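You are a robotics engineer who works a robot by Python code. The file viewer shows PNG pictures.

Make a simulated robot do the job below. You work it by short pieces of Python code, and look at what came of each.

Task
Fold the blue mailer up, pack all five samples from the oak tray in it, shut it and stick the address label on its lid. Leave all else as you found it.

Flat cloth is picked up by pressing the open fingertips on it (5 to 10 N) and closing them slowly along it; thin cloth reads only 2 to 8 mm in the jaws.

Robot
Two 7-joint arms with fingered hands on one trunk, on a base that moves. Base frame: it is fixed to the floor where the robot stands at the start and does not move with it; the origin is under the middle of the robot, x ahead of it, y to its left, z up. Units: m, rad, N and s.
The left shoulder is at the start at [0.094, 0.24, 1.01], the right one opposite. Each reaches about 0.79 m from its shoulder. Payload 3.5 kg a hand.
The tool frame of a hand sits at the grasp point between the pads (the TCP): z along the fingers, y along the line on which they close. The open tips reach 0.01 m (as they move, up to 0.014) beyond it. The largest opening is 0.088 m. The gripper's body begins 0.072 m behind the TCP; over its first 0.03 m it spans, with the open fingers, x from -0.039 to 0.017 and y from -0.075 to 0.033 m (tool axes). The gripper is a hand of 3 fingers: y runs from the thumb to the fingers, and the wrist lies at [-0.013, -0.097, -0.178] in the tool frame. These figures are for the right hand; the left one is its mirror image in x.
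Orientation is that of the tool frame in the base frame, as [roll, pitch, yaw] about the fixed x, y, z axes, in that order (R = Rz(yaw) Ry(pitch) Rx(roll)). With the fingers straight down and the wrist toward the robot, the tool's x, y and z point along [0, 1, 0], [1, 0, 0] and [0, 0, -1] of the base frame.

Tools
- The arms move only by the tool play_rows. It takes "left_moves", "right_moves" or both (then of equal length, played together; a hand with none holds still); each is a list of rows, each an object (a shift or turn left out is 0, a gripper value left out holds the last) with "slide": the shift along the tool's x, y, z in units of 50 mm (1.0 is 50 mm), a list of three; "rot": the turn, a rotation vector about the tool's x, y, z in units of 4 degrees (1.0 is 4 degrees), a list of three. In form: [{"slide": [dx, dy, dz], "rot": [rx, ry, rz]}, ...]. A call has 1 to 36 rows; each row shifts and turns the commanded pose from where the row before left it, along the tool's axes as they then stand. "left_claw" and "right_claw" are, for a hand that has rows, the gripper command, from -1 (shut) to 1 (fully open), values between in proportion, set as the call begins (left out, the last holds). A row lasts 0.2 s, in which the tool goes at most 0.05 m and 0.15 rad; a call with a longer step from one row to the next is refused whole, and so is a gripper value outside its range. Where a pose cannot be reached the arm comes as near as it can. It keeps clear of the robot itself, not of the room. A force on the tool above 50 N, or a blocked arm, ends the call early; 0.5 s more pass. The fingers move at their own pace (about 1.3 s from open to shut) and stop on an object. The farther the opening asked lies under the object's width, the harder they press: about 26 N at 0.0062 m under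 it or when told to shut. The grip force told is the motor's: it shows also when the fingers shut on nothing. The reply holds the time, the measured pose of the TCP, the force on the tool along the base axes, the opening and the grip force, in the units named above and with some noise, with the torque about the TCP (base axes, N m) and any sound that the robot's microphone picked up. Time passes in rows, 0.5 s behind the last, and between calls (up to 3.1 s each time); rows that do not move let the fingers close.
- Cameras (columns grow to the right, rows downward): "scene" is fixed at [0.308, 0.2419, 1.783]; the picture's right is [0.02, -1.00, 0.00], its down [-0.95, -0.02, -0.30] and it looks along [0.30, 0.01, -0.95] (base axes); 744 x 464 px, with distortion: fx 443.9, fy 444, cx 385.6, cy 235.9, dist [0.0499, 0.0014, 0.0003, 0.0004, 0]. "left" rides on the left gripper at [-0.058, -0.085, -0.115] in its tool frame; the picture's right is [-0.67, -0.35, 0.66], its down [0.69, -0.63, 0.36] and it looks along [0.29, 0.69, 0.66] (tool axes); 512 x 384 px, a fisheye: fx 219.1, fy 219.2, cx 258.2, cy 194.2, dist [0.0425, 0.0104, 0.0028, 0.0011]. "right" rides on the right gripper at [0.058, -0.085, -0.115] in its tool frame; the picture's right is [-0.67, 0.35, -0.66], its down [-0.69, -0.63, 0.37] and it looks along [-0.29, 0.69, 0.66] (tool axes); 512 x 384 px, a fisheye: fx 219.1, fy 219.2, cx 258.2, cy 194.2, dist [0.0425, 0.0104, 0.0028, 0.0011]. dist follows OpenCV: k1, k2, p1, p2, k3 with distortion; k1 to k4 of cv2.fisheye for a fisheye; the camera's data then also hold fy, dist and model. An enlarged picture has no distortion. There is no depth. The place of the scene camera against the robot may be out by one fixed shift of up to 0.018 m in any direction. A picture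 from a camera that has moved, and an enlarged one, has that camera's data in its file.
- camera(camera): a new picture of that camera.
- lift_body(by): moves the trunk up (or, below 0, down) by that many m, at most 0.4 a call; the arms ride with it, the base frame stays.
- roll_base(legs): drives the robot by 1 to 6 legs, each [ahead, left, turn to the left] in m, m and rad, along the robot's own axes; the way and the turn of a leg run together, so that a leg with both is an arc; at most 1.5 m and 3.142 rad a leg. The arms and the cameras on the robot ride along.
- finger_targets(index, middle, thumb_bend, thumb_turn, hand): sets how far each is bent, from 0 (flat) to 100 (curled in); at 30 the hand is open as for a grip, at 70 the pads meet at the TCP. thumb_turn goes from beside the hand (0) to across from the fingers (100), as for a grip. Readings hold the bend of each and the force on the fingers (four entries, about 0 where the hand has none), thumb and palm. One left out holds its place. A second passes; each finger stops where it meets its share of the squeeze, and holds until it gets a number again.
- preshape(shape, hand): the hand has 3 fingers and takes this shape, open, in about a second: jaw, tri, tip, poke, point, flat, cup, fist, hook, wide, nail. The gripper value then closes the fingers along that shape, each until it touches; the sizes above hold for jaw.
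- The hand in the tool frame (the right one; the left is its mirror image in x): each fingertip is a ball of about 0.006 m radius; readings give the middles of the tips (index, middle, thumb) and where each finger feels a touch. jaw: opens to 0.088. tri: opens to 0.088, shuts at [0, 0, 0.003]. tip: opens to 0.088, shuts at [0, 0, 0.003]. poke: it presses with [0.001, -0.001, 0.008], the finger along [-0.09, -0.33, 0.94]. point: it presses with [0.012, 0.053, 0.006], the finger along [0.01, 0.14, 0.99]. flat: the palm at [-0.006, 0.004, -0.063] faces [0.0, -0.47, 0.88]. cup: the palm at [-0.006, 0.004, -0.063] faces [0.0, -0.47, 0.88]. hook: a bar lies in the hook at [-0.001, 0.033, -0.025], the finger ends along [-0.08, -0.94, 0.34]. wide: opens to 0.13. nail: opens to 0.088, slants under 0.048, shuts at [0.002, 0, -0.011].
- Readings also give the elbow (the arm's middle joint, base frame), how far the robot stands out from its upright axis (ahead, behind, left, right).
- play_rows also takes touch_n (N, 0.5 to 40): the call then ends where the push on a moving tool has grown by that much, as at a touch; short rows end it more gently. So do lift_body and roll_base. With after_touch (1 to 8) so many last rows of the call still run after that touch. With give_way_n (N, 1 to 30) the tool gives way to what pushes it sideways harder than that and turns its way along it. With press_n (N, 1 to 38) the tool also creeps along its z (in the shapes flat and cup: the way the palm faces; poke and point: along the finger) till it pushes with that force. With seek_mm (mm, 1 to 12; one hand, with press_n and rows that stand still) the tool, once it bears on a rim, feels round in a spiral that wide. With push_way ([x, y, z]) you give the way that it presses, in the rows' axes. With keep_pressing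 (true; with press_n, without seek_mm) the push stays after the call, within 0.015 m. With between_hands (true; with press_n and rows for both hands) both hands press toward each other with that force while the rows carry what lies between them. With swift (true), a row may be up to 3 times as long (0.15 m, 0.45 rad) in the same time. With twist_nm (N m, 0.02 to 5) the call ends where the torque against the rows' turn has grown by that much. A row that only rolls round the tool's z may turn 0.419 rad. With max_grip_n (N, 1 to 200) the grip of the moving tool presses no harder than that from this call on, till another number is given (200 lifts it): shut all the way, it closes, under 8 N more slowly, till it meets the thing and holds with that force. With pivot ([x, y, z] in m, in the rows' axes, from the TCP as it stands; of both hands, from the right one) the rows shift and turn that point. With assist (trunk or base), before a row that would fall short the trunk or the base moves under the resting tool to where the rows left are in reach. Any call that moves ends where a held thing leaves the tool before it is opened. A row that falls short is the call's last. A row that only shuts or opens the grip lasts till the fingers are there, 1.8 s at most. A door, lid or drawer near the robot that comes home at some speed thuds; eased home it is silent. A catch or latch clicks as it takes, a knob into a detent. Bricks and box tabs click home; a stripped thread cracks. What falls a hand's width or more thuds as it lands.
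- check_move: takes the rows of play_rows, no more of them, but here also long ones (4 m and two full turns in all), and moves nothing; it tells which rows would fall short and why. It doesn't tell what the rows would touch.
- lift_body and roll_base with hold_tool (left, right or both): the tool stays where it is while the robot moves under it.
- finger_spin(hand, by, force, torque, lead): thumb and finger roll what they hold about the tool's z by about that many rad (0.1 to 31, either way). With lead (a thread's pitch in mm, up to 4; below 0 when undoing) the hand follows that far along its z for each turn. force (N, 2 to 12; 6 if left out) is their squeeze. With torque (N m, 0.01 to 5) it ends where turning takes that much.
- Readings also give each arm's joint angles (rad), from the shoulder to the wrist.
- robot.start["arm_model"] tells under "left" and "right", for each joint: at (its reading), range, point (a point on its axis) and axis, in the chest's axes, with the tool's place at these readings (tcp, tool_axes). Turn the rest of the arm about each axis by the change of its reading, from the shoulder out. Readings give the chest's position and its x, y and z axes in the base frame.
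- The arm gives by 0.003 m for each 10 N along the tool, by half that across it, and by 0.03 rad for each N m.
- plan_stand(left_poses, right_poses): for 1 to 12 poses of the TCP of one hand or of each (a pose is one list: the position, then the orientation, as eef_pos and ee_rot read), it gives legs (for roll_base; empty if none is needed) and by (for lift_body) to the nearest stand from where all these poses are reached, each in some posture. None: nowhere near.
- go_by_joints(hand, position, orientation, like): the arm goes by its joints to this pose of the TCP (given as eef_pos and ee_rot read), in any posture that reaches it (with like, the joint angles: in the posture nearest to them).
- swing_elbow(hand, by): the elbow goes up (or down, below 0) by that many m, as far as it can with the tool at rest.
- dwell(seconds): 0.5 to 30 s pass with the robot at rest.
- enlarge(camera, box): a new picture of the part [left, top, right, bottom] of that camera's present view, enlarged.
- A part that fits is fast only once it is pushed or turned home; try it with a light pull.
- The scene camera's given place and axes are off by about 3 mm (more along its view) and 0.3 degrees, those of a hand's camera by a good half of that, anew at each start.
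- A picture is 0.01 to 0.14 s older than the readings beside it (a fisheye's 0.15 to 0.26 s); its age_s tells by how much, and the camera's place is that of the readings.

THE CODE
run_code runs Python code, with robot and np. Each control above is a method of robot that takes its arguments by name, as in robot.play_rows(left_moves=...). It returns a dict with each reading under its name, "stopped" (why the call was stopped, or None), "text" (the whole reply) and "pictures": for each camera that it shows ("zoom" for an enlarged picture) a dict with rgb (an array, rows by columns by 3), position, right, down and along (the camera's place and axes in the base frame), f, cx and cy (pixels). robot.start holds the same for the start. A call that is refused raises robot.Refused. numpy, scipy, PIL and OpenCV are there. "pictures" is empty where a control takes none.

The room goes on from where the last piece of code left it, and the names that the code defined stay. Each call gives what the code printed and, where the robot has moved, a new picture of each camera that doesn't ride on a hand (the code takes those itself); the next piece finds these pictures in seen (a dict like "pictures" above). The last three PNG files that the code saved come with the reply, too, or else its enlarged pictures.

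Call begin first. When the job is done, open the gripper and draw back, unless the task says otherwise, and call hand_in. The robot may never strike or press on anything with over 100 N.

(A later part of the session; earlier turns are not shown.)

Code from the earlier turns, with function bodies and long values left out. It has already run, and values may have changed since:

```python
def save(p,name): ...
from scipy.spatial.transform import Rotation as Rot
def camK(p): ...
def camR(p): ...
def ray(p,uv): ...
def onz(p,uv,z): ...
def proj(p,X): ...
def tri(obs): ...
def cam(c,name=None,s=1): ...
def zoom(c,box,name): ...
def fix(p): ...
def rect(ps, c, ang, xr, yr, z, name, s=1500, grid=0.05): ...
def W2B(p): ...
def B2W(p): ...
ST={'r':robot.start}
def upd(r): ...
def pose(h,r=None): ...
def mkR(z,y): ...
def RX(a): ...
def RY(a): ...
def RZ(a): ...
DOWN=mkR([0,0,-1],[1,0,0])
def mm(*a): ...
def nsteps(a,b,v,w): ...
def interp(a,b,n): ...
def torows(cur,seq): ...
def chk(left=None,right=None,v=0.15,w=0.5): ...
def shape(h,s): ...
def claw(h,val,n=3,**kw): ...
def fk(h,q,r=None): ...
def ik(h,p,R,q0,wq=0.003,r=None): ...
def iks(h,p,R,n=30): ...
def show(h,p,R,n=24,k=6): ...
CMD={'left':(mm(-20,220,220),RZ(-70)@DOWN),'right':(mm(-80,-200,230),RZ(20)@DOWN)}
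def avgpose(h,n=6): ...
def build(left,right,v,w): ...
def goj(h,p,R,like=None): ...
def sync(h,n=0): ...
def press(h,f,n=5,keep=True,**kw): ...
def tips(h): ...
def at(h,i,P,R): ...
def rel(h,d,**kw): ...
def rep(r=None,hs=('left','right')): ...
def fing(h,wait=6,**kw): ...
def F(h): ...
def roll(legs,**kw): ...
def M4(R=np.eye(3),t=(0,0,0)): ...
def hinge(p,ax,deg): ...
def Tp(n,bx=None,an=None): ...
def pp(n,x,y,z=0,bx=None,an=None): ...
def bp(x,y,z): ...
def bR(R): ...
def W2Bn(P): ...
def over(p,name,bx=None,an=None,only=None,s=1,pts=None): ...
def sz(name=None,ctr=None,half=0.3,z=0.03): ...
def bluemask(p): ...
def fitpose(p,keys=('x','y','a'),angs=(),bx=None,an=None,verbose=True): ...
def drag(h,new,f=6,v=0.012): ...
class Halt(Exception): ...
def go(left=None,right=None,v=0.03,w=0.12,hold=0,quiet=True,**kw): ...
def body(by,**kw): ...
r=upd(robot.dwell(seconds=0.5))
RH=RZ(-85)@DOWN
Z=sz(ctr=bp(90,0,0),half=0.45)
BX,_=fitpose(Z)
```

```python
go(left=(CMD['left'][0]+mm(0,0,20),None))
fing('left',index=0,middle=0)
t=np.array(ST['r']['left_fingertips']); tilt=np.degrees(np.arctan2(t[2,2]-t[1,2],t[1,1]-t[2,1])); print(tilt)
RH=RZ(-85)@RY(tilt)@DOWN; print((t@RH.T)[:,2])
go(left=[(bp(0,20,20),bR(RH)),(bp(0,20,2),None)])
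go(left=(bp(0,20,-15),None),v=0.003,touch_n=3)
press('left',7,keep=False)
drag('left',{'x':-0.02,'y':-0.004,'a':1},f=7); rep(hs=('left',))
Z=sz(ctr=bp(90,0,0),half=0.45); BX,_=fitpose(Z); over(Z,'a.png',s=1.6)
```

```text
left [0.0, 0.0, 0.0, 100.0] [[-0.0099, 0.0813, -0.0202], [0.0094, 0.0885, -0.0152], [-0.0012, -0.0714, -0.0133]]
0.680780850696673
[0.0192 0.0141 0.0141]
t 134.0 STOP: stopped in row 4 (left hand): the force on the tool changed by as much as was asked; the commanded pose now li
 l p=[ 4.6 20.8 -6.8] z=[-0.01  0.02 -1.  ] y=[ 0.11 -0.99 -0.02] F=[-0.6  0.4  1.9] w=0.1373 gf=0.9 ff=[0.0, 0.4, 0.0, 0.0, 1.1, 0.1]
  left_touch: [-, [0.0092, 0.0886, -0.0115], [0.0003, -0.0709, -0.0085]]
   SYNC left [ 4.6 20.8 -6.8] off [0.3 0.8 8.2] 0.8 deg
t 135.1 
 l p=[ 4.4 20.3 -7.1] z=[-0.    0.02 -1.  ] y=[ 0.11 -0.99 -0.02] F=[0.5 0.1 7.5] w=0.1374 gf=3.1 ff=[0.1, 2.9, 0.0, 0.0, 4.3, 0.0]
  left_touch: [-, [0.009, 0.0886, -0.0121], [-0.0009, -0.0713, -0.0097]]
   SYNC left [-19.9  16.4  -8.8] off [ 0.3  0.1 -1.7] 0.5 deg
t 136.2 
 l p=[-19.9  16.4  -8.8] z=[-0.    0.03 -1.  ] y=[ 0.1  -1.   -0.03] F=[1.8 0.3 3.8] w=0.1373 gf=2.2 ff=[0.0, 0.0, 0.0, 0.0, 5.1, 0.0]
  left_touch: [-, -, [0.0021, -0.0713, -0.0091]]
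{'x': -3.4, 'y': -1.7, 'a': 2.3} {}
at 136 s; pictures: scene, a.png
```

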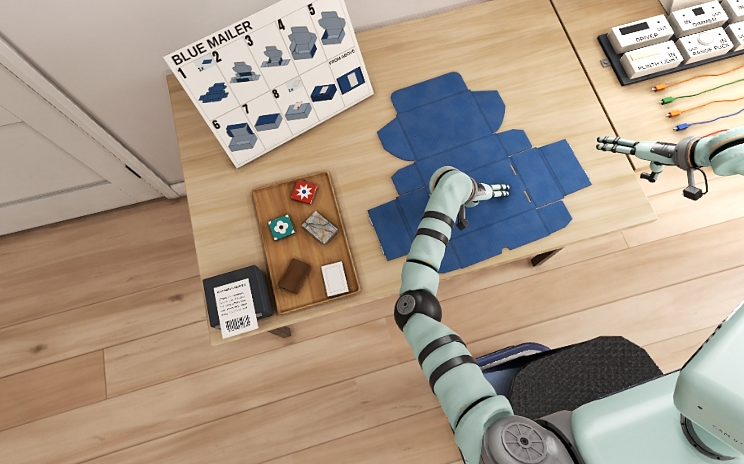

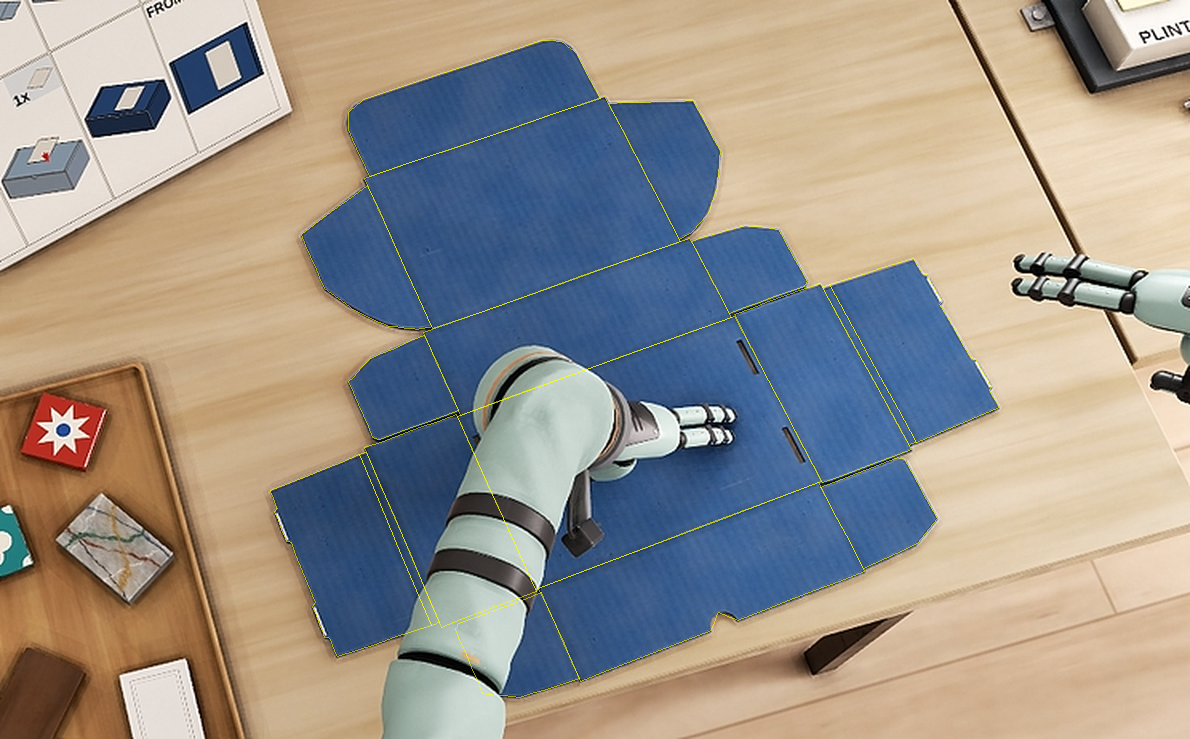

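```python
go(left=(CMD['left'][0]+mm(0,0,10),None))
RH=RZ(-88)@RY(tilt+0.8)@DOWN
go(left=[(bp(20,20,3),bR(RH))])
go(left=(bp(20,20,-15),None),v=0.003,touch_n=3)
press('left',8,keep=False)
drag('left',{'x':-0.063,'y':-0.008,'a':0},f=8,v=0.006); rep(hs=('left',))
Z=sz(ctr=bp(90,0,0),half=0.45); BX,_=fitpose(Z); over(Z,'a.png',s=1.6)
```

```text
t 139.7 STOP: stopped in row 5 (left hand): the force on the tool changed by as much as was asked; the commanded pose now li
 l p=[15.2 18.5 -6.3] z=[-0.01  0.02 -1.  ] y=[ 0.08 -1.   -0.02] F=[ 0.3 -0.4  2.7] w=0.1373 gf=1.2 ff=[0.0, 0.6, 0.0, 0.0, 1.3, 0.1]
  left_touch: [-, [0.0101, 0.0881, -0.0108], [0.0005, -0.071, -0.0077]]
   SYNC left [15.2 18.5 -6.3] off [-0.6 -0.5  8.7] 0.5 deg
t 141.3 STOP: stopped in row 5 (left hand): the held thing left the tool; the commanded pose is now the measured one
 l p=[14.2 18.3 -7.8] z=[-0.    0.03 -1.  ] y=[ 0.08 -1.   -0.03] F=[ 0.6 -0.2  2.5] w=0.1375 gf=0.8 ff=[0.0, 0.8, 0.0, 0.1, 1.4, 0.1]
  left_touch: [-, [0.0088, 0.0898, -0.0126], [0.0002, -0.0705, -0.0078]]
t 143.4 STOP: stopped in row 9 (left hand): the held thing left the tool; the commanded pose is now the measured one
 l p=[-24.   14.4  -7.4] z=[ 0.    0.04 -1.  ] y=[ 0.06 -1.   -0.04] F=[-0.4 -0.4  3.1] w=0.1372 gf=1.3 ff=[0.1, 1.5, 0.0, 0.0, 1.5, 0.1]
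  left_touch: [-, [0.0091, 0.0908, -0.0145], [-0.0002, -0.0712, -0.0079]]
   SYNC left [-24.   14.4  -7.4] off [20.6  3.1  0.4] 0.9 deg
Traceback (most recent call last):
  File "code29", line 7, in <module>
    drag('left',{'x':-0.063,'y':-0.008,'a':0},f=8,v=0.006); rep(hs=('left',))
    ~~~~^^^^^^^^^^^^^^^^^^^^^^^^^^^^^^^^^^^^^^^^^^^^^^^^^^
  File "code25", line 9, in drag
    r=go(**{h:(o1+RZ(da)@(p-o0),RZ(da)@R)},v=v,w=0.04,press_n=f); BX.update(new); return r
  File "code26", line 20, in go
    if bad or (short and e>0.004) or (r['stopped'] and 'touch_n' not in kw): raise Halt(r['stopped'] or 'short')
                                                                             ^^^^^^^^^^^^^^^^^^^^^^^^^^^^^^^^^^^
Halt: stopped in row 9 (left hand): the held thing left the tool; the commanded pose is now the measured one
at 143 s; pictures: scene
```

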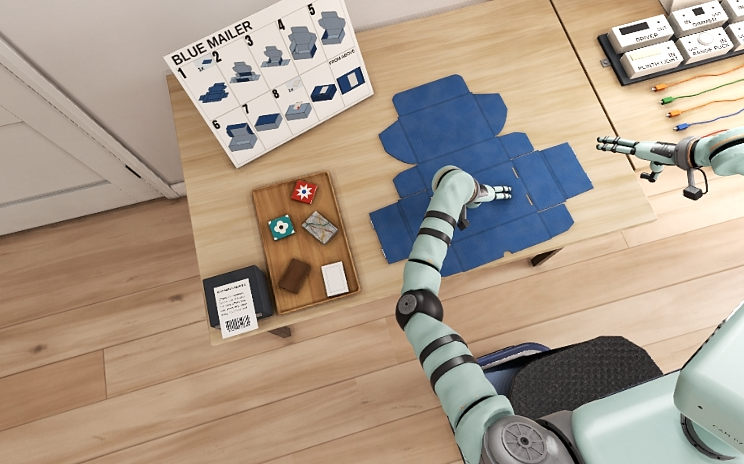

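```python
go(left=(CMD['left'][0]+mm(0,0,50),None))
Z=sz(ctr=bp(90,0,0),half=0.45); BX={'x':-0.015,'y':-0.003,'a':2}; BX,_=fitpose(Z)
shape('left','jaw');shape('right','jaw')
RL=RZ(-55)@DOWN;RR=RZ(55)@DOWN
chk(left=[(bp(92,235,60),RL),(bp(92,235,8),RL)],right=[(bp(92,-235,60),RR),(bp(92,-235,8),RR)])
```

```text
t 144.3 STOP: stopped in row 2 (left hand): the held thing left the tool; the commanded pose is now the measured one
 l p=[-25.5  13.   11.8] z=[ 0.    0.04 -1.  ] y=[ 0.06 -1.   -0.04] F=[-0.2 -0.3 -0.2] w=0.1371 gf=0.1 ff=[0.1, 0.0, 0.1, 0.0, 0.1, 0.0]
   SYNC left [-25.5  13.   11.8] off [ -1.5  -1.4 -30.8] 0.2 deg
Traceback (most recent call last):
  File "code30", line 2, in <module>
    go(left=(CMD['left'][0]+mm(0,0,50),None))
    ~~^^^^^^^^^^^^^^^^^^^^^^^^^^^^^^^^^^^^^^^
  File "code26", line 20, in go
    if bad or (short and e>0.004) or (r['stopped'] and 'touch_n' not in kw): raise Halt(r['stopped'] or 'short')
                                                                             ^^^^^^^^^^^^^^^^^^^^^^^^^^^^^^^^^^^
Halt: stopped in row 2 (left hand): the held thing left the tool; the commanded pose is now the measured one
at 144 s; pictures: scene
```

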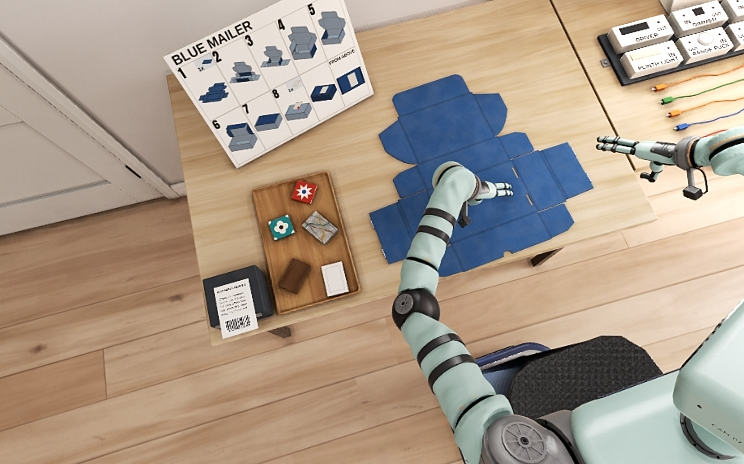

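```python
go(left=(CMD['left'][0]+mm(0,0,50),None))
Z=sz(ctr=bp(90,0,0),half=0.45); BX={'x':-0.015,'y':-0.003,'a':2}; BX,_=fitpose(Z)
shape('left','jaw');shape('right','jaw')
RL=RZ(-55)@DOWN;RR=RZ(55)@DOWN
chk(left=[(bp(92,235,60),RL),(bp(92,235,8),RL)],right=[(bp(92,-235,60),RR),(bp(92,-235,8),RR)])
```

```text
{'x': -13.2, 'y': -2.4, 'a': 2.1} {}
every row is in reach
left fingertips at the last pose, as now bent (base frame): [[0.776, 0.219, 0.724], [0.784, 0.23, 0.724], [0.697, 0.28, 0.725]]
right fingertips at the last pose, as now bent (base frame): [[0.923, -0.134, 0.728], [0.936, -0.138, 0.726], [0.9, -0.233, 0.727]]
at 147 s; pictures: scene, 184_zoom.png
```

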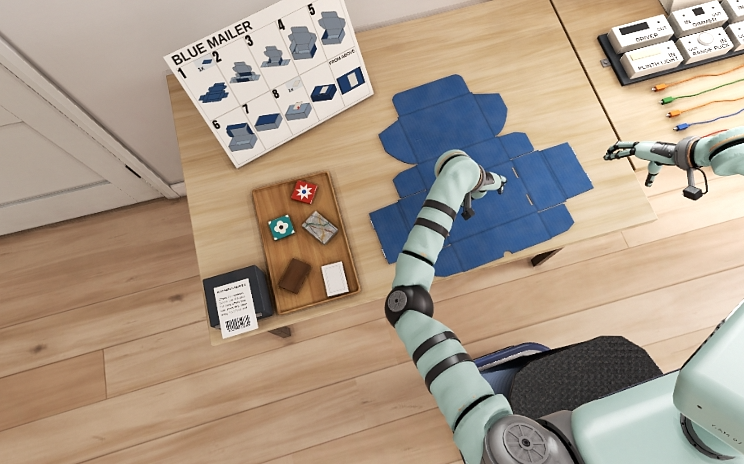

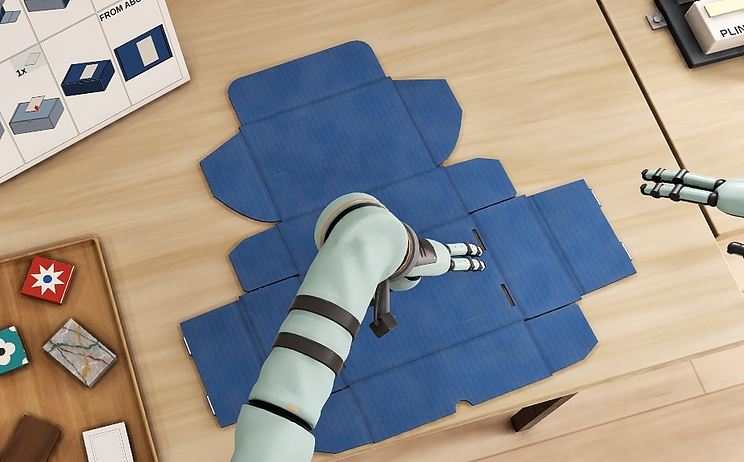

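```python
go(left=(bp(96,238,70),RL),right=(bp(96,-238,70),RR),left_claw=-0.9,right_claw=-0.9)
go(left=(bp(96,238,16),RL),right=(bp(96,-238,16),RR),hold=3)
for h in ('left','right'):
    go(**{h:(CMD[h][0]+mm(0,0,-14),None)},v=0.002,touch_n=2)
    print(tips(h)*1000)
go(left=(CMD['left'][0]+mm(-80,-8,0),None),right=(CMD['right'][0]+mm(-86,-8,0),None),v=0.008,quiet=False)
Z=sz(ctr=bp(30,0,0),half=0.45); BX['x']-=0.06;BX,_=fitpose(Z); over(Z,'a.png',s=1.6)
```

```text
t 153.3 STOP: stopped in row 4 (left hand): the force on the tool changed by as much as was asked; the commanded pose now li
 l p=[ 74.1 239.4  11.9] z=[ 0. -0. -1.] y=[ 0.58 -0.82  0.01] F=[ 0.9 -0.5 -0.1] w=0.0058 gf=0.1 ff=[0.7, 0.0, 0.0, 0.1, 0.0, 0.0]
  left_touch: [[-0.0073, 0.0089, 0.0099], -, -]
   SYNC left [ 74.1 239.4  11.9] off [0.1 0.4 9.9] 0.4 deg
[[ 74.5538 230.4821   9.3447]
 [ 86.3722 237.8428   9.2639]
 [ 68.8818 247.5364   9.9365]]
t 154.7 STOP: stopped in row 5 (right hand): the force on the tool changed by as much as was asked; the commanded pose now l
 r p=[  91.9 -235.2    9.9] z=[-0. -0. -1.] y=[ 0.57  0.82 -0.  ] F=[-0.6  0.7  1.7] w=0.0044 gf=0.0 ff=[0.0, 0.1, 0.0, 0.0, 1.1, 0.0]
  right_touch: [-, -, [0.0023, -0.0104, 0.01]]
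   SYNC right [  91.9 -235.2    9.9] off [0.5 1.5 7.9] 0.2 deg
[[  92.3617 -224.6345    7.1566]
 [ 104.0501 -234.2736    5.9912]
 [  87.0977 -241.9414    6.9296]]
t 158.1 
 l p=[ -6.6 232.7   9.9] z=[ 0. -0. -1.] y=[ 0.58 -0.82  0.01] F=[0.6 0.7 0.4] w=0.0056 gf=0.1 ff=[0.1, 0.0, 0.1, 0.0, 0.0, 0.0]
 r p=[   5.8 -241.7    9.9] z=[-0. -0. -1.] y=[ 0.57  0.82 -0.  ] F=[-0.2 -0.5  0.3] w=0.0049 gf=0.0 ff=[0.0, 0.1, 0.0, 0.0, 0.5, 0.0]
  right_touch: [-, -, [0.0029, -0.0129, 0.0096]]
{'x': -81.6, 'y': -5.0, 'a': 1.3} {}
at 158 s; pictures: scene, a.png
```

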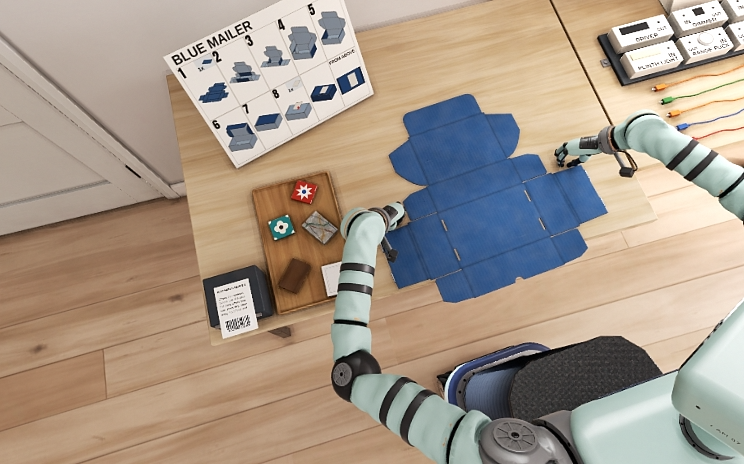

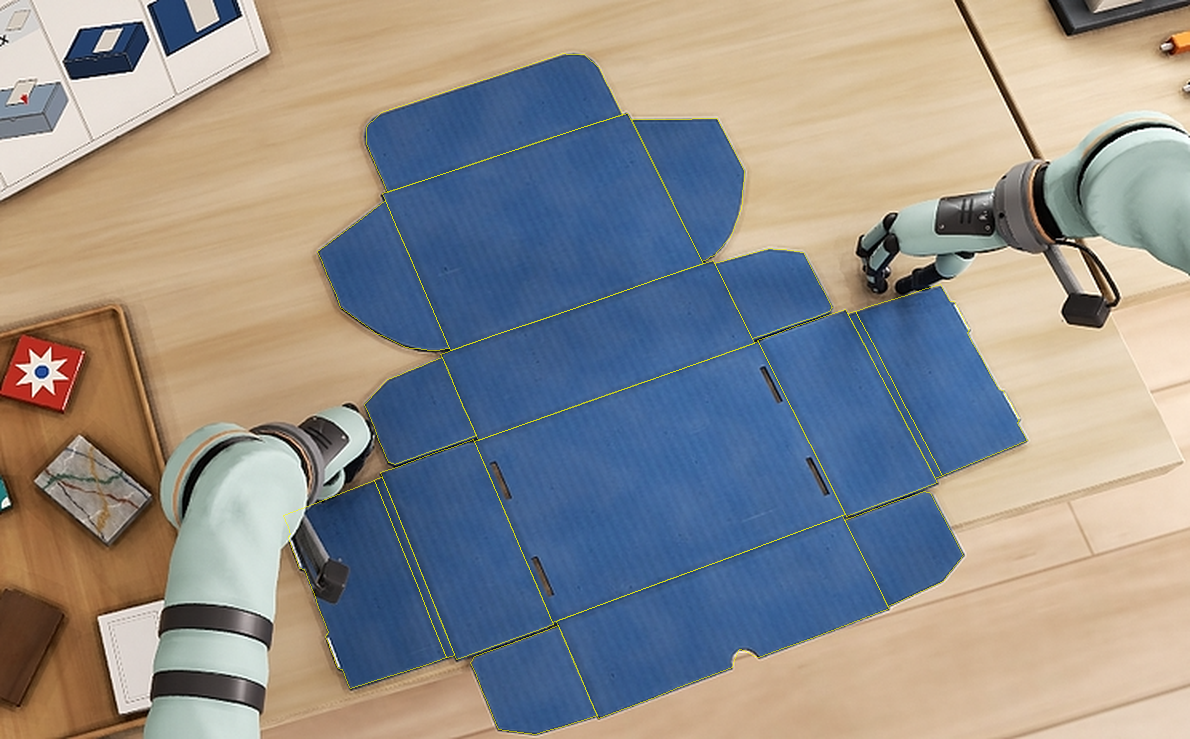

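```python
go(left=(CMD['left'][0]+mm(-39,-6,0),None),right=(CMD['right'][0]+mm(-74,-6,0),None),v=0.008,quiet=False)
go(left=(CMD['left'][0]+mm(6,0,10),None),right=(CMD['right'][0]+mm(6,0,10),None))
go(left=(CMD['left'][0]+mm(0,30,100),None),right=(CMD['right'][0]+mm(0,-30,100),None))
BX['x']=-0.138;BX['a']=-3;Z=sz(ctr=bp(60,0,0),half=0.45); BX,_=fitpose(Z); over(Z,'a.png',s=1.6)
cam('right','b.png',2)
```

```text
t 160.4 
 l p=[-45.6 225.6  10.1] z=[ 0.01 -0.   -1.  ] y=[ 0.58 -0.82  0.01] F=[0.6 0.6 2.3] w=0.0044 gf=0.0 ff=[0.0, 0.0, 0.1, 0.0, 2.4, 0.0]
 r p=[ -67.9 -248.6   11.1] z=[ 0. -0. -1.] y=[ 0.57  0.82 -0.  ] F=[ 0.  -0.9  0.1] w=0.0052 gf=0.1 ff=[0.0, 0.0, 0.0, 0.1, 0.1, 0.1]
  left_touch: [-, -, [-0.0022, -0.0121, 0.0102]]
{'x': -136.6, 'y': -3.3, 'a': -2.4} {}
at 162 s; pictures: scene, a.png, b.png
```

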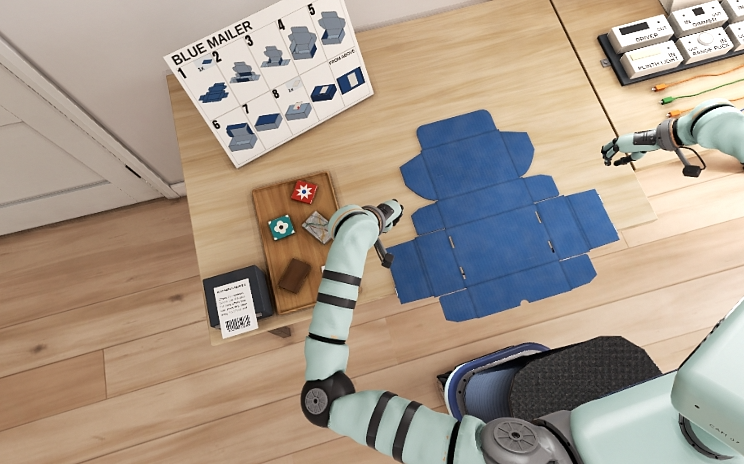

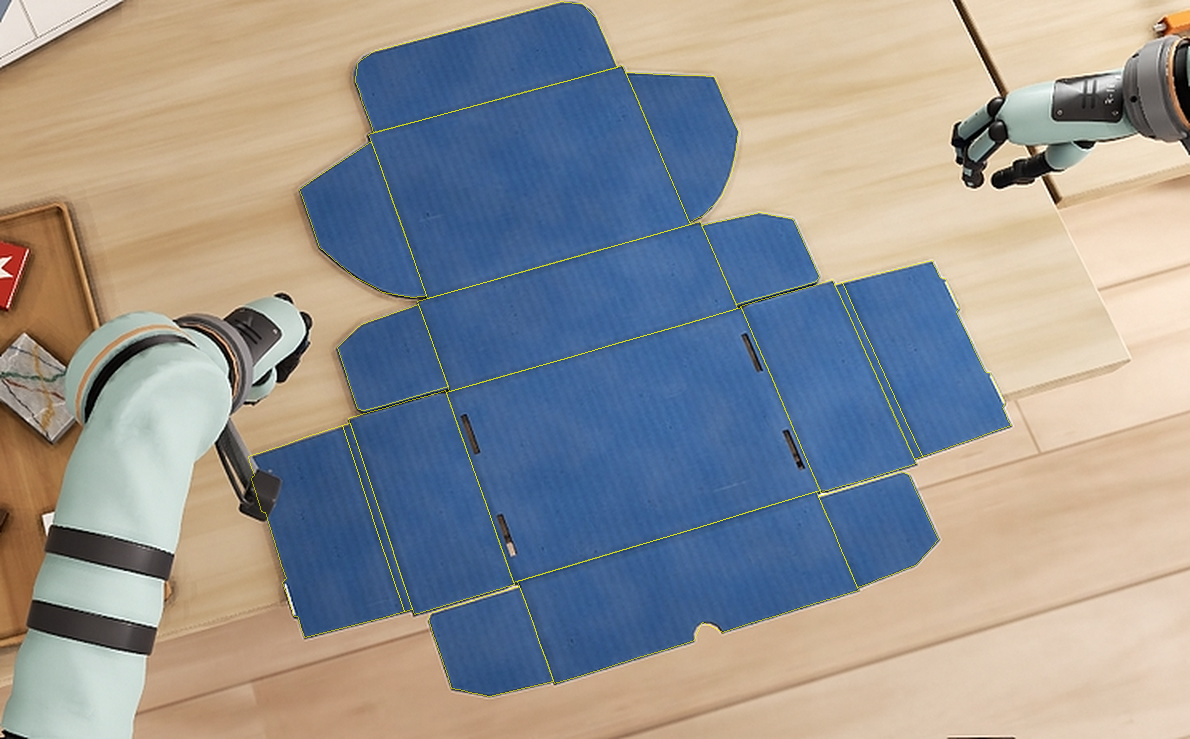

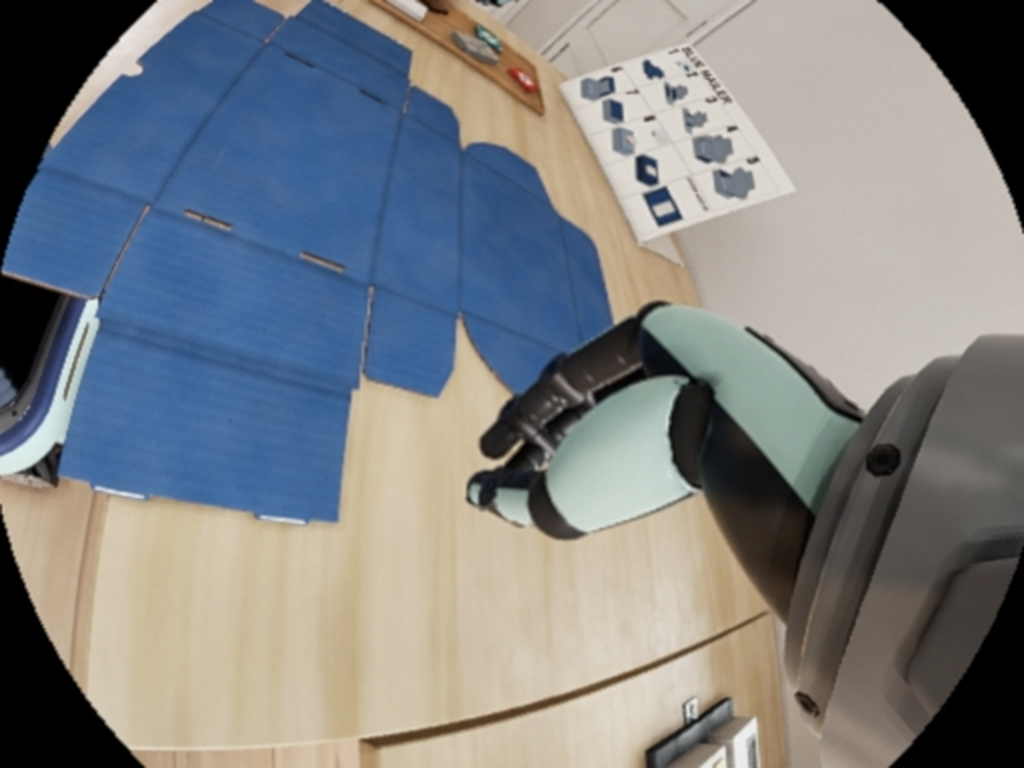

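```python
roll([[-0.09,0,0]])
RH=RZ(-80)@RY(-1.1)@DOWN
def holdat(h,x,y,R,f=10,zup=60,cl=0.6):
    go(**{h:[(bp(x,y,zup),bR(R)),(bp(x,y,18),None)],h+'_claw':cl})
    go(**{h:(bp(x,y,5),None)},v=0.003,touch_n=3)
    press(h,f)
holdat('left',15,70,RH,zup=90)
shape('right','nail'); claw('right',0.0,5); fing('right',index=0,middle=0)
def arcF(th,y=-70,r=66,d=7.5):
    t=np.radians(th); return bp(-77-r*np.cos(t)-d*np.sin(t),y,1.5+r*np.sin(t)-d*np.cos(t))
def RF(th): return bR(RZ(8)@RY(np.interp(th,[0,90,130],[-35,-8,-3]))@DOWN)
pre=at('right',2,bp(-175,-70,40),RF(0)); 
chk(right=[at('right',2,bp(-175,-120,110),RF(0)),pre,at('right',2,bp(-175,-70,-18),RF(0))]+[at('right',2,arcF(t),RF(t)) for t in range(-10,131,20)])
```

```text
None [0.0932, -0.2389, 0.344] [-657.   -0.  356.]
t 168.0 STOP: stopped in row 4 (left hand): the force on the tool changed by as much as was asked; the commanded pose now li
 l p=[-117.5   65.2   12.5] z=[ 0.01 -0.02 -1.  ] y=[ 0.13 -0.99  0.02] F=[0.2 0.3 0.2] w=0.0707 gf=0.0 ff=[0.0, 0.1, 0.1, 0.0, 0.3, 0.0]
   SYNC left [-117.5   65.2   12.5] off [ 1.3 -0.8  7.5] 0.2 deg
t 169.5 
 l p=[-118.9   65.    11.2] z=[ 0.01 -0.01 -1.  ] y=[ 0.13 -0.99  0.02] F=[-0.2  1.6 12.1] w=0.0702 gf=5.4 ff=[0.0, 3.6, 0.0, 0.0, 8.2, 0.0]
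  left_touch: [-, [0.0074, 0.0413, 0.0102], [-0.0012, -0.048, 0.0075]]
right [0.0, 0.0, 38.0, 100.0] [[0.0101, 0.0807, -0.0205], [-0.0095, 0.0883, -0.0156], [-0.0002, -0.0287, -0.0112]]
right hand would fall short: row 3 (row 3: joint 4 at its end (1 is at the shoulder); short by 0.057 m and 0.262 rad; another posture of the arm reaches the last pose; with assist the robot looks for a place from which the rows are in reach)
right fingertips at the last pose, as now bent (base frame): [[0.702, -0.069, 0.793], [0.717, -0.083, 0.788], [0.607, -0.125, 0.777]]
at 178 s; pictures: scene
```

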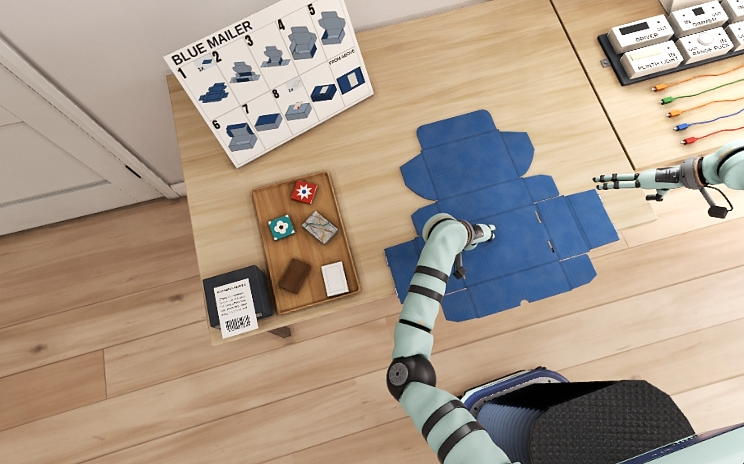

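```python
def RF(th): return bR(RZ(np.interp(th,[0,90],[35,20]))@RY(np.interp(th,[0,90,130],[-27,-8,-3]))@DOWN)
YF=-92
app=[at('right',2,bp(-120,-230,70),RF(0)),at('right',2,bp(-178,YF-15,40),RF(0)),at('right',2,bp(-178,YF-15,-18),RF(0))]
chk(right=app+[at('right',2,arcF(t,YF),RF(t)) for t in range(-10,131,20)])
```

```text
every row is in reach
right fingertips at the last pose, as now bent (base frame): [[0.695, -0.072, 0.792], [0.713, -0.082, 0.788], [0.614, -0.146, 0.777]]
at 178 s; pictures: scene
```

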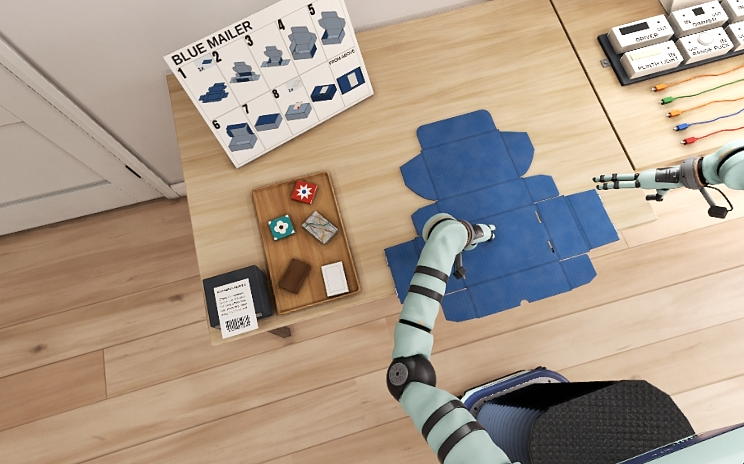

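```python
go(right=app)
go(right=at('right',2,arcF(-8,YF),RF(0)),v=0.01,quiet=False)
zoom('right',[130,150,380,384],'a.png')
for th in (0,10,20,30,45,60):
    r=go(right=at('right',2,arcF(th,YF),RF(th)),v=0.006,w=0.04,hold=2); print(th,r['right_finger forces'],np.round(F('right'),1),np.round(F('left'),1))
Z=sz(ctr=bp(0,0,0),half=0.35); ANG={'F':55}; _,ANG=fitpose(Z,keys=(),angs=('F',)); over(Z,'b.png',s=1.6)
cam('left','c.png',2)
```

```text
t 182.1 
 r p=[-257.9  -73.2  -12.4] z=[ 0.38  0.25 -0.89] y=[0.75 0.48 0.46] F=[-2.8 -2.5 -1. ] w=0.0958 gf=1.4 ff=[0.0, 0.0, 0.0, 0.0, 3.1, 0.0]
  right_touch: [-, -, [-0.0071, -0.0362, -0.0327]]
0 [0.0, 0.0, 0.1, 0.0, 0.6, 0.0] [-0.1  0.   0.3] [ 0.6 -0.3  9.7]
10 [0.1, 0.1, 0.1, 0.0, 2.5, 0.0] [ 0.6  0.1 -1.7] [ 2.2 -0.8 10.3]
20 [0.1, 0.0, 0.0, 0.0, 3.4, 0.0] [-1.2  0.4 -2.8] [ 2.3  0.2 10.8]
30 [0.1, 0.0, 0.0, 0.0, 3.7, 0.0] [-2.  -1.3 -3.9] [ 2.9  0.4 10.9]
45 [0.0, 0.0, 0.0, 0.0, 5.1, 0.1] [-4.6 -2.2 -3.3] [ 3.9 -0.1 10.8]
60 [0.0, 0.0, 0.1, 0.0, 4.8, 0.1] [-4.8 -2.4 -2.1] [ 3.4 -0.1  9.3]
{'x': -136.6, 'y': -3.3, 'a': -2.4} {'F': 46.8}
at 188 s; pictures: scene, a.png, b.png, c.png
```

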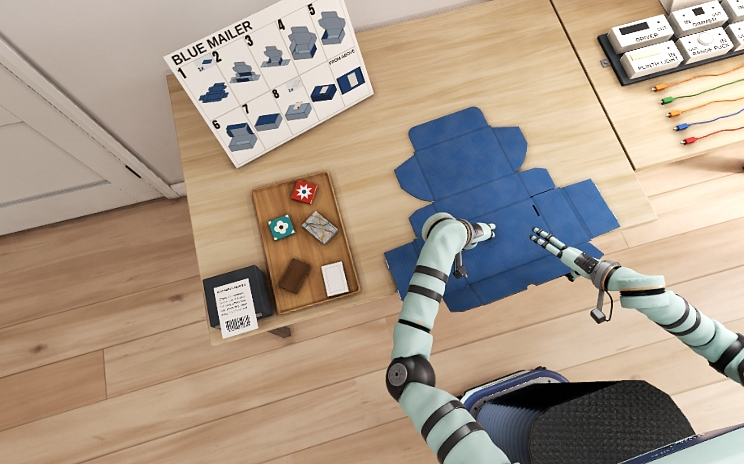

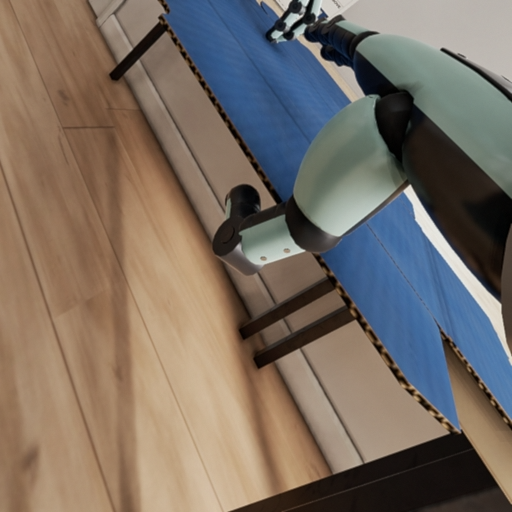

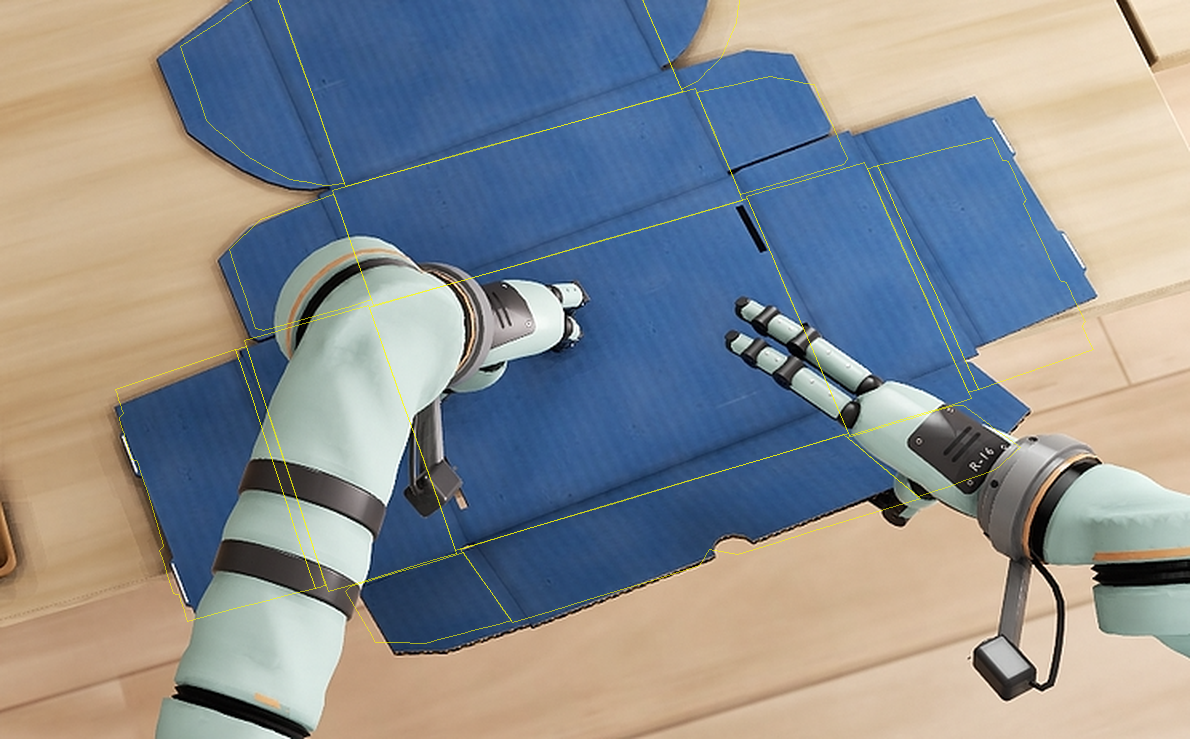

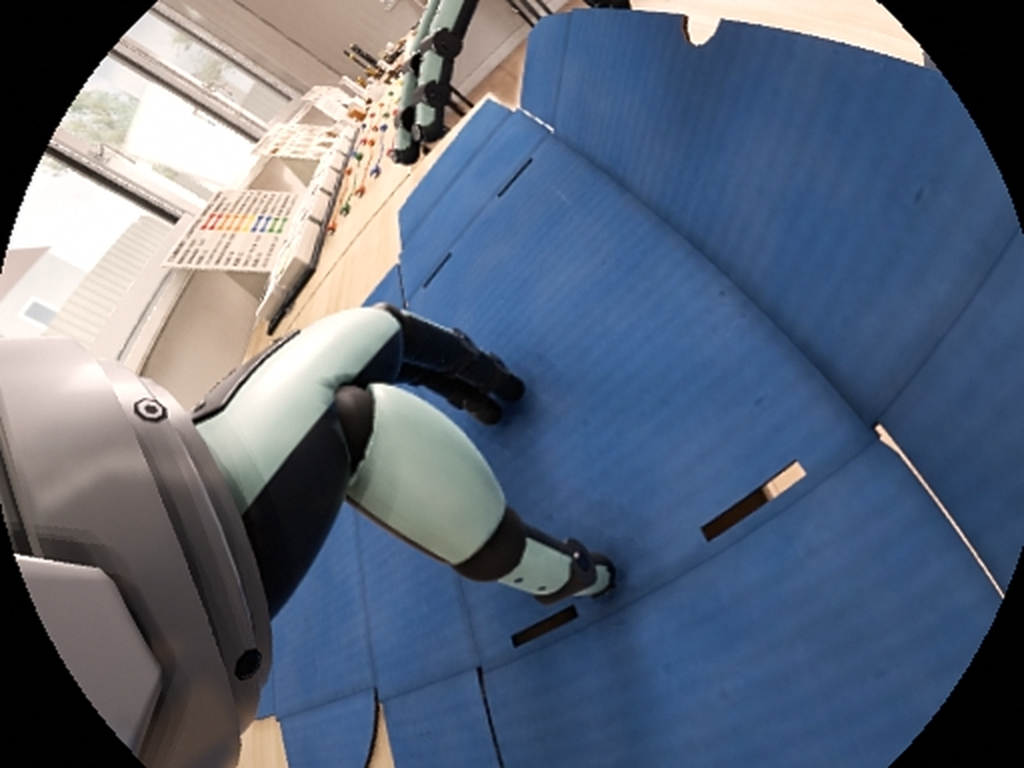

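```python
BX['a']+=4.5;BX['x']+=0.006
BX,ANG=fitpose(Z,keys=('x','y','a'),angs=('F',))
for th in (50,40,30,20,10):
    r=go(right=(CMD['right'][0]+mm(-8,0,-7),None),v=0.006,w=0.04,hold=2); print(th,r['right_finger forces'],np.round(F('right'),1),np.round(F('left'),1))
    if r['right_finger forces'][4]<0.3: break
go(right=(CMD['right'][0]+mm(-15,-10,0),None),hold=2)
Z=sz(ctr=bp(0,0,0),half=0.35); BX,ANG=fitpose(Z,keys=('x','y','a'),angs=('F',)); over(Z,'b.png',s=1.6)
p=cam('right'); over(p,'a.png',s=2,only=['base','F','FeR','FeL'])
```

```text
{'x': -127.2, 'y': -6.5, 'a': 1.7} {'F': 41.3}
50 [0.1, 0.1, 0.0, 0.0, 2.9, 0.1] [-1.9 -0.5 -2.5] [ 2.8 -0.5  8.9]
40 [0.1, 0.0, 0.0, 0.0, 2.6, 0.0] [-0.9 -0.  -2.9] [0.6 1.2 9.2]
30 [0.1, 0.0, 0.0, 0.0, 2.3, 0.1] [ 0.8  0.  -4.1] [ 0.3 -0.2  8.9]
20 [0.0, 0.0, 0.1, 0.0, 1.2, 0.0] [-0.9  0.   0.1] [ 0.2  0.2 10.3]
10 [0.1, 0.0, 0.0, 0.0, 0.0, 0.0] [-0.4 -0.2 -0.5] [ 0.3 -0.5  9.9]
{'x': -130.6, 'y': -2.8, 'a': 0.3} {'F': 16.5}
at 194 s; pictures: scene, b.png, a.png
```

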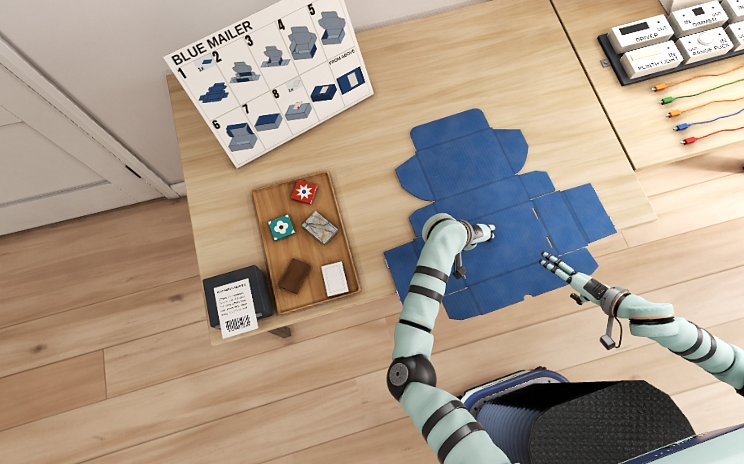

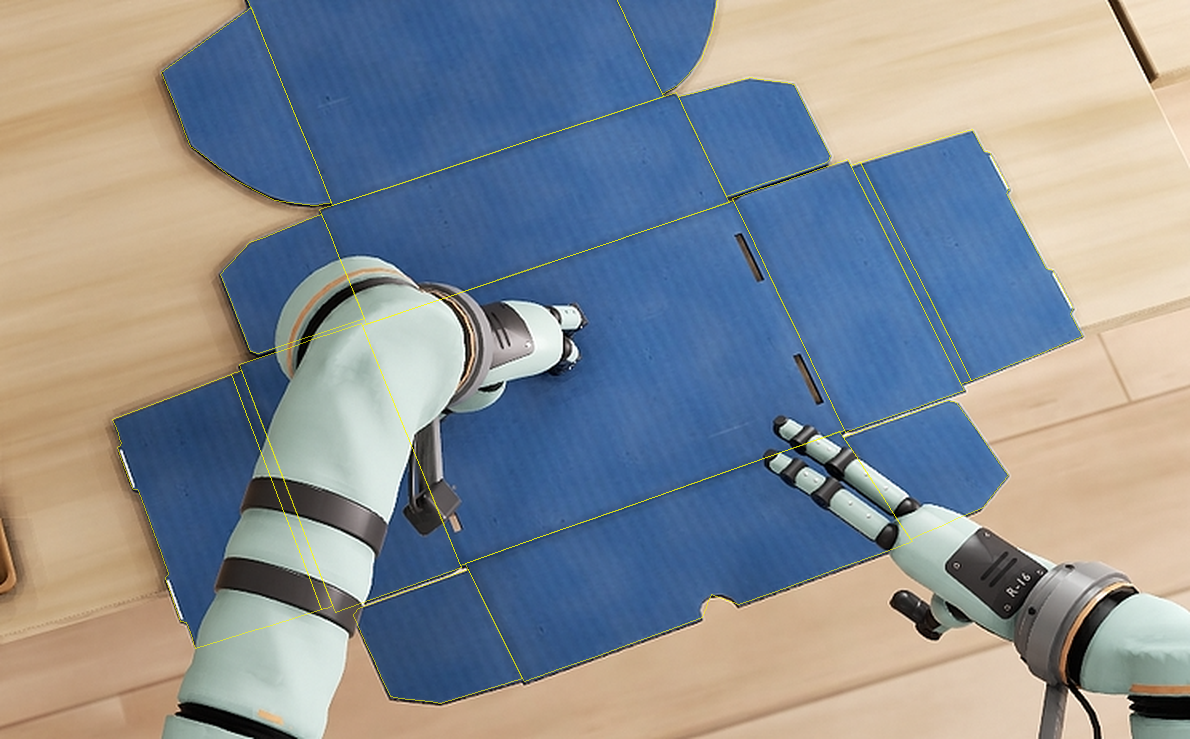

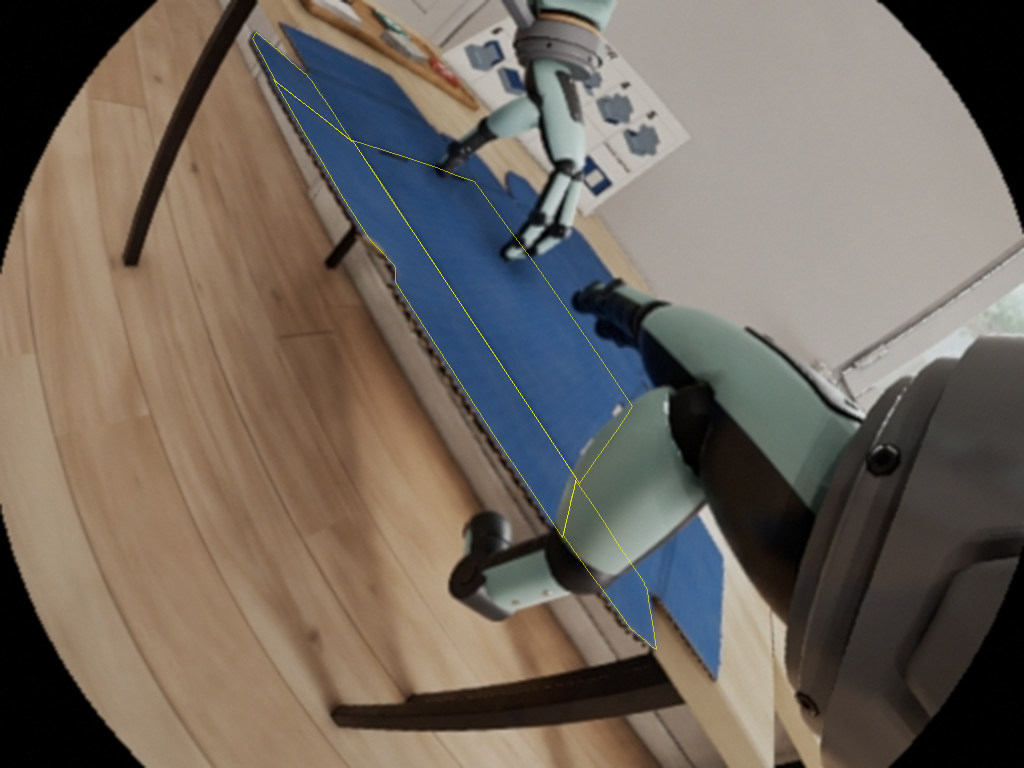

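```python
go(right=(CMD['right'][0]+mm(-20,-40,0),None))
go(left=(CMD['left'][0]+mm(0,0,40),None))
shape('left','wide'); r=shape('right','flat'); r=upd(robot.dwell(seconds=1)); print(r['right_fingertips'],r['right_bend'])
RWL=RZ(-90)@RY(0.2)@DOWN
def holdw(h,x,y,R,f=20,zup=40):
    go(**{h:[(bp(x,y,zup),bR(R)),(bp(x,y,3),None)]})
    go(**{h:(bp(x,y,-14),None)},v=0.003,touch_n=3)
    return press(h,f,n=6)
holdw('left',0,0,RWL)
def RF(th): return bR(RZ(20)@RY(np.interp(th,[15,60,120],[-25,-20,-5]))@DOWN)
YF=-35
chk(right=[at('right',1,arcF(5,YF,r=100),RF(15))]+[at('right',1,arcF(t,YF),RF(t)) for t in range(5,131,20)])
```

```text
[[0.0101, 0.0807, -0.0205], [-0.0092, 0.0891, -0.0173], [0.0346, 0.0479, -0.0393]] [0.0, 0.0, 70.0, 0.0]
t 201.2 STOP: stopped in row 3 (left hand): the force on the tool changed by as much as was asked; the commanded pose now li
 l p=[-130.6   -1.8   -2.1] z=[-0.01 -0.   -1.  ] y=[ 0.01 -1.    0.  ] F=[0.2 0.2 1.3] w=0.1295 gf=0.0 ff=[0.1, 1.0, 0.0, 0.0, 0.1, 0.0]
  left_touch: [-, [0.01, 0.0739, -0.0058], -]
   SYNC left [-130.6   -1.8   -2.1] off [-0.   1.  11.9] 0.5 deg
t 202.9 
 l p=[-130.2   -2.2   -5.9] z=[-0.   -0.02 -1.  ] y=[ 0.01 -1.    0.02] F=[-1.4  4.2 20.8] w=0.1301 gf=0.1 ff=[0.2, 12.4, 0.2, 0.0, 7.8, 0.0]
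  left_touch: [-, [0.0089, 0.0758, -0.0069], [-0.0004, -0.0706, -0.0097]]
every row is in reach
right fingertips at the last pose, as now bent (base frame): [[0.582, -0.083, 0.784], [0.601, -0.092, 0.78], [0.54, -0.086, 0.799]]
at 203 s; pictures: scene
```

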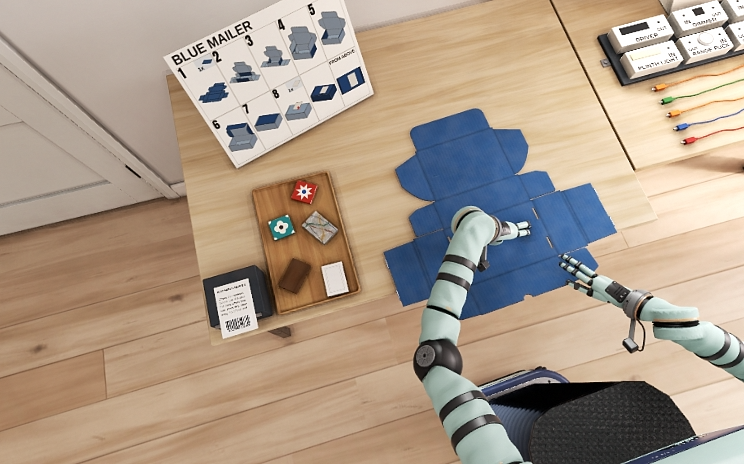

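```python
def w2box(P): return (np.asarray(P)-np.array([BX['x'],BX['y'],0]))@RZ(BX['a'])*1000
print(w2box(tips('right')))
t0=w2box(tips('right'))[1]
Rs=bR(RZ(35)@RY(-22)@DOWN)
go(right=[at('right',1,bp(-178,t0[1]-10,t0[2]),Rs),at('right',1,bp(-178,t0[1]-10,0),Rs),at('right',1,bp(-175,YF-10,0),RF(15))],v=0.02)
go(right=at('right',1,arcF(8,YF),RF(15)),v=0.01,quiet=False)
for th in (15,25,35,50,65,80,90):
    r=go(right=at('right',1,arcF(th,YF),RF(th)),v=0.006,w=0.04,hold=2); print(th,r['right_finger forces'],np.round(F('right'),1),np.round(F('left'),1),np.round(w2box(tips('right'))[1]-w2box(arcF(th,YF)),1))
Z=sz(ctr=bp(0,0,0),half=0.35); ANG={'F':85}; BX,ANG=fitpose(Z,angs=('F',)); over(Z,'b.png',s=1.6)
p=cam('right'); over(p,'a.png',s=2,only=['base','F','FeR','FeL'])
```

```text
[[-109.5927  -88.6268   56.8577]
 [ -93.9897 -103.0814   55.9089]
 [-152.6173  -79.7914   66.8752]]
t 207.7 
 r p=[-345.3  -56.2  -48.4] z=[ 0.4   0.14 -0.91] y=[0.85 0.31 0.42] F=[-0.4  0.9  0. ] w=0.0807 gf=0.1 ff=[0.0, 0.0, 0.0, 0.1, 0.0, 0.0]
15 [0.1, 0.8, 0.1, 0.0, 0.0, 0.0] [ 0.6 -0.7 -0.2] [-0.2  1.2 18.2] [ 0.4 -0.5 -0.5]
25 [0.0, 1.8, 0.0, 0.0, 0.0, 0.0] [-0.1  0.4 -1.8] [-0.   1.7 19.1] [ 1.7 -0.1 -4.1]
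35 [0.0, 3.8, 0.0, 0.0, 0.0, 0.0] [-0.3 -0.2 -3.5] [ 1.2  1.4 21.7] [1.1 0.3 3.4]
50 [0.0, 4.5, 0.1, 0.1, 0.0, 0.0] [-1.9  0.5 -3.9] [ 1.4  1.2 19.7] [-2.6 -0.6 -3.1]
65 [0.1, 3.3, 0.1, 0.0, 0.0, 0.1] [-2.7  1.2 -1.4] [ 1.8  0.3 20.4] [0.8 0.6 0.4]
80 [0.1, 3.6, 0.0, 0.0, 0.0, 0.1] [-1.8  0.1 -1.7] [ 1.5  0.5 21.3] [-0.1 -0.8  1.4]
90 [0.1, 3.7, 0.0, 0.1, 0.0, 0.0] [-2.9  0.7 -0.6] [ 1.3  0.1 21.3] [-2.8 -1.4 -0.4]
{'x': -130.7, 'y': -3.0, 'a': 0.3} {'F': 90.6}
at 218 s; pictures: scene, b.png, a.png
```

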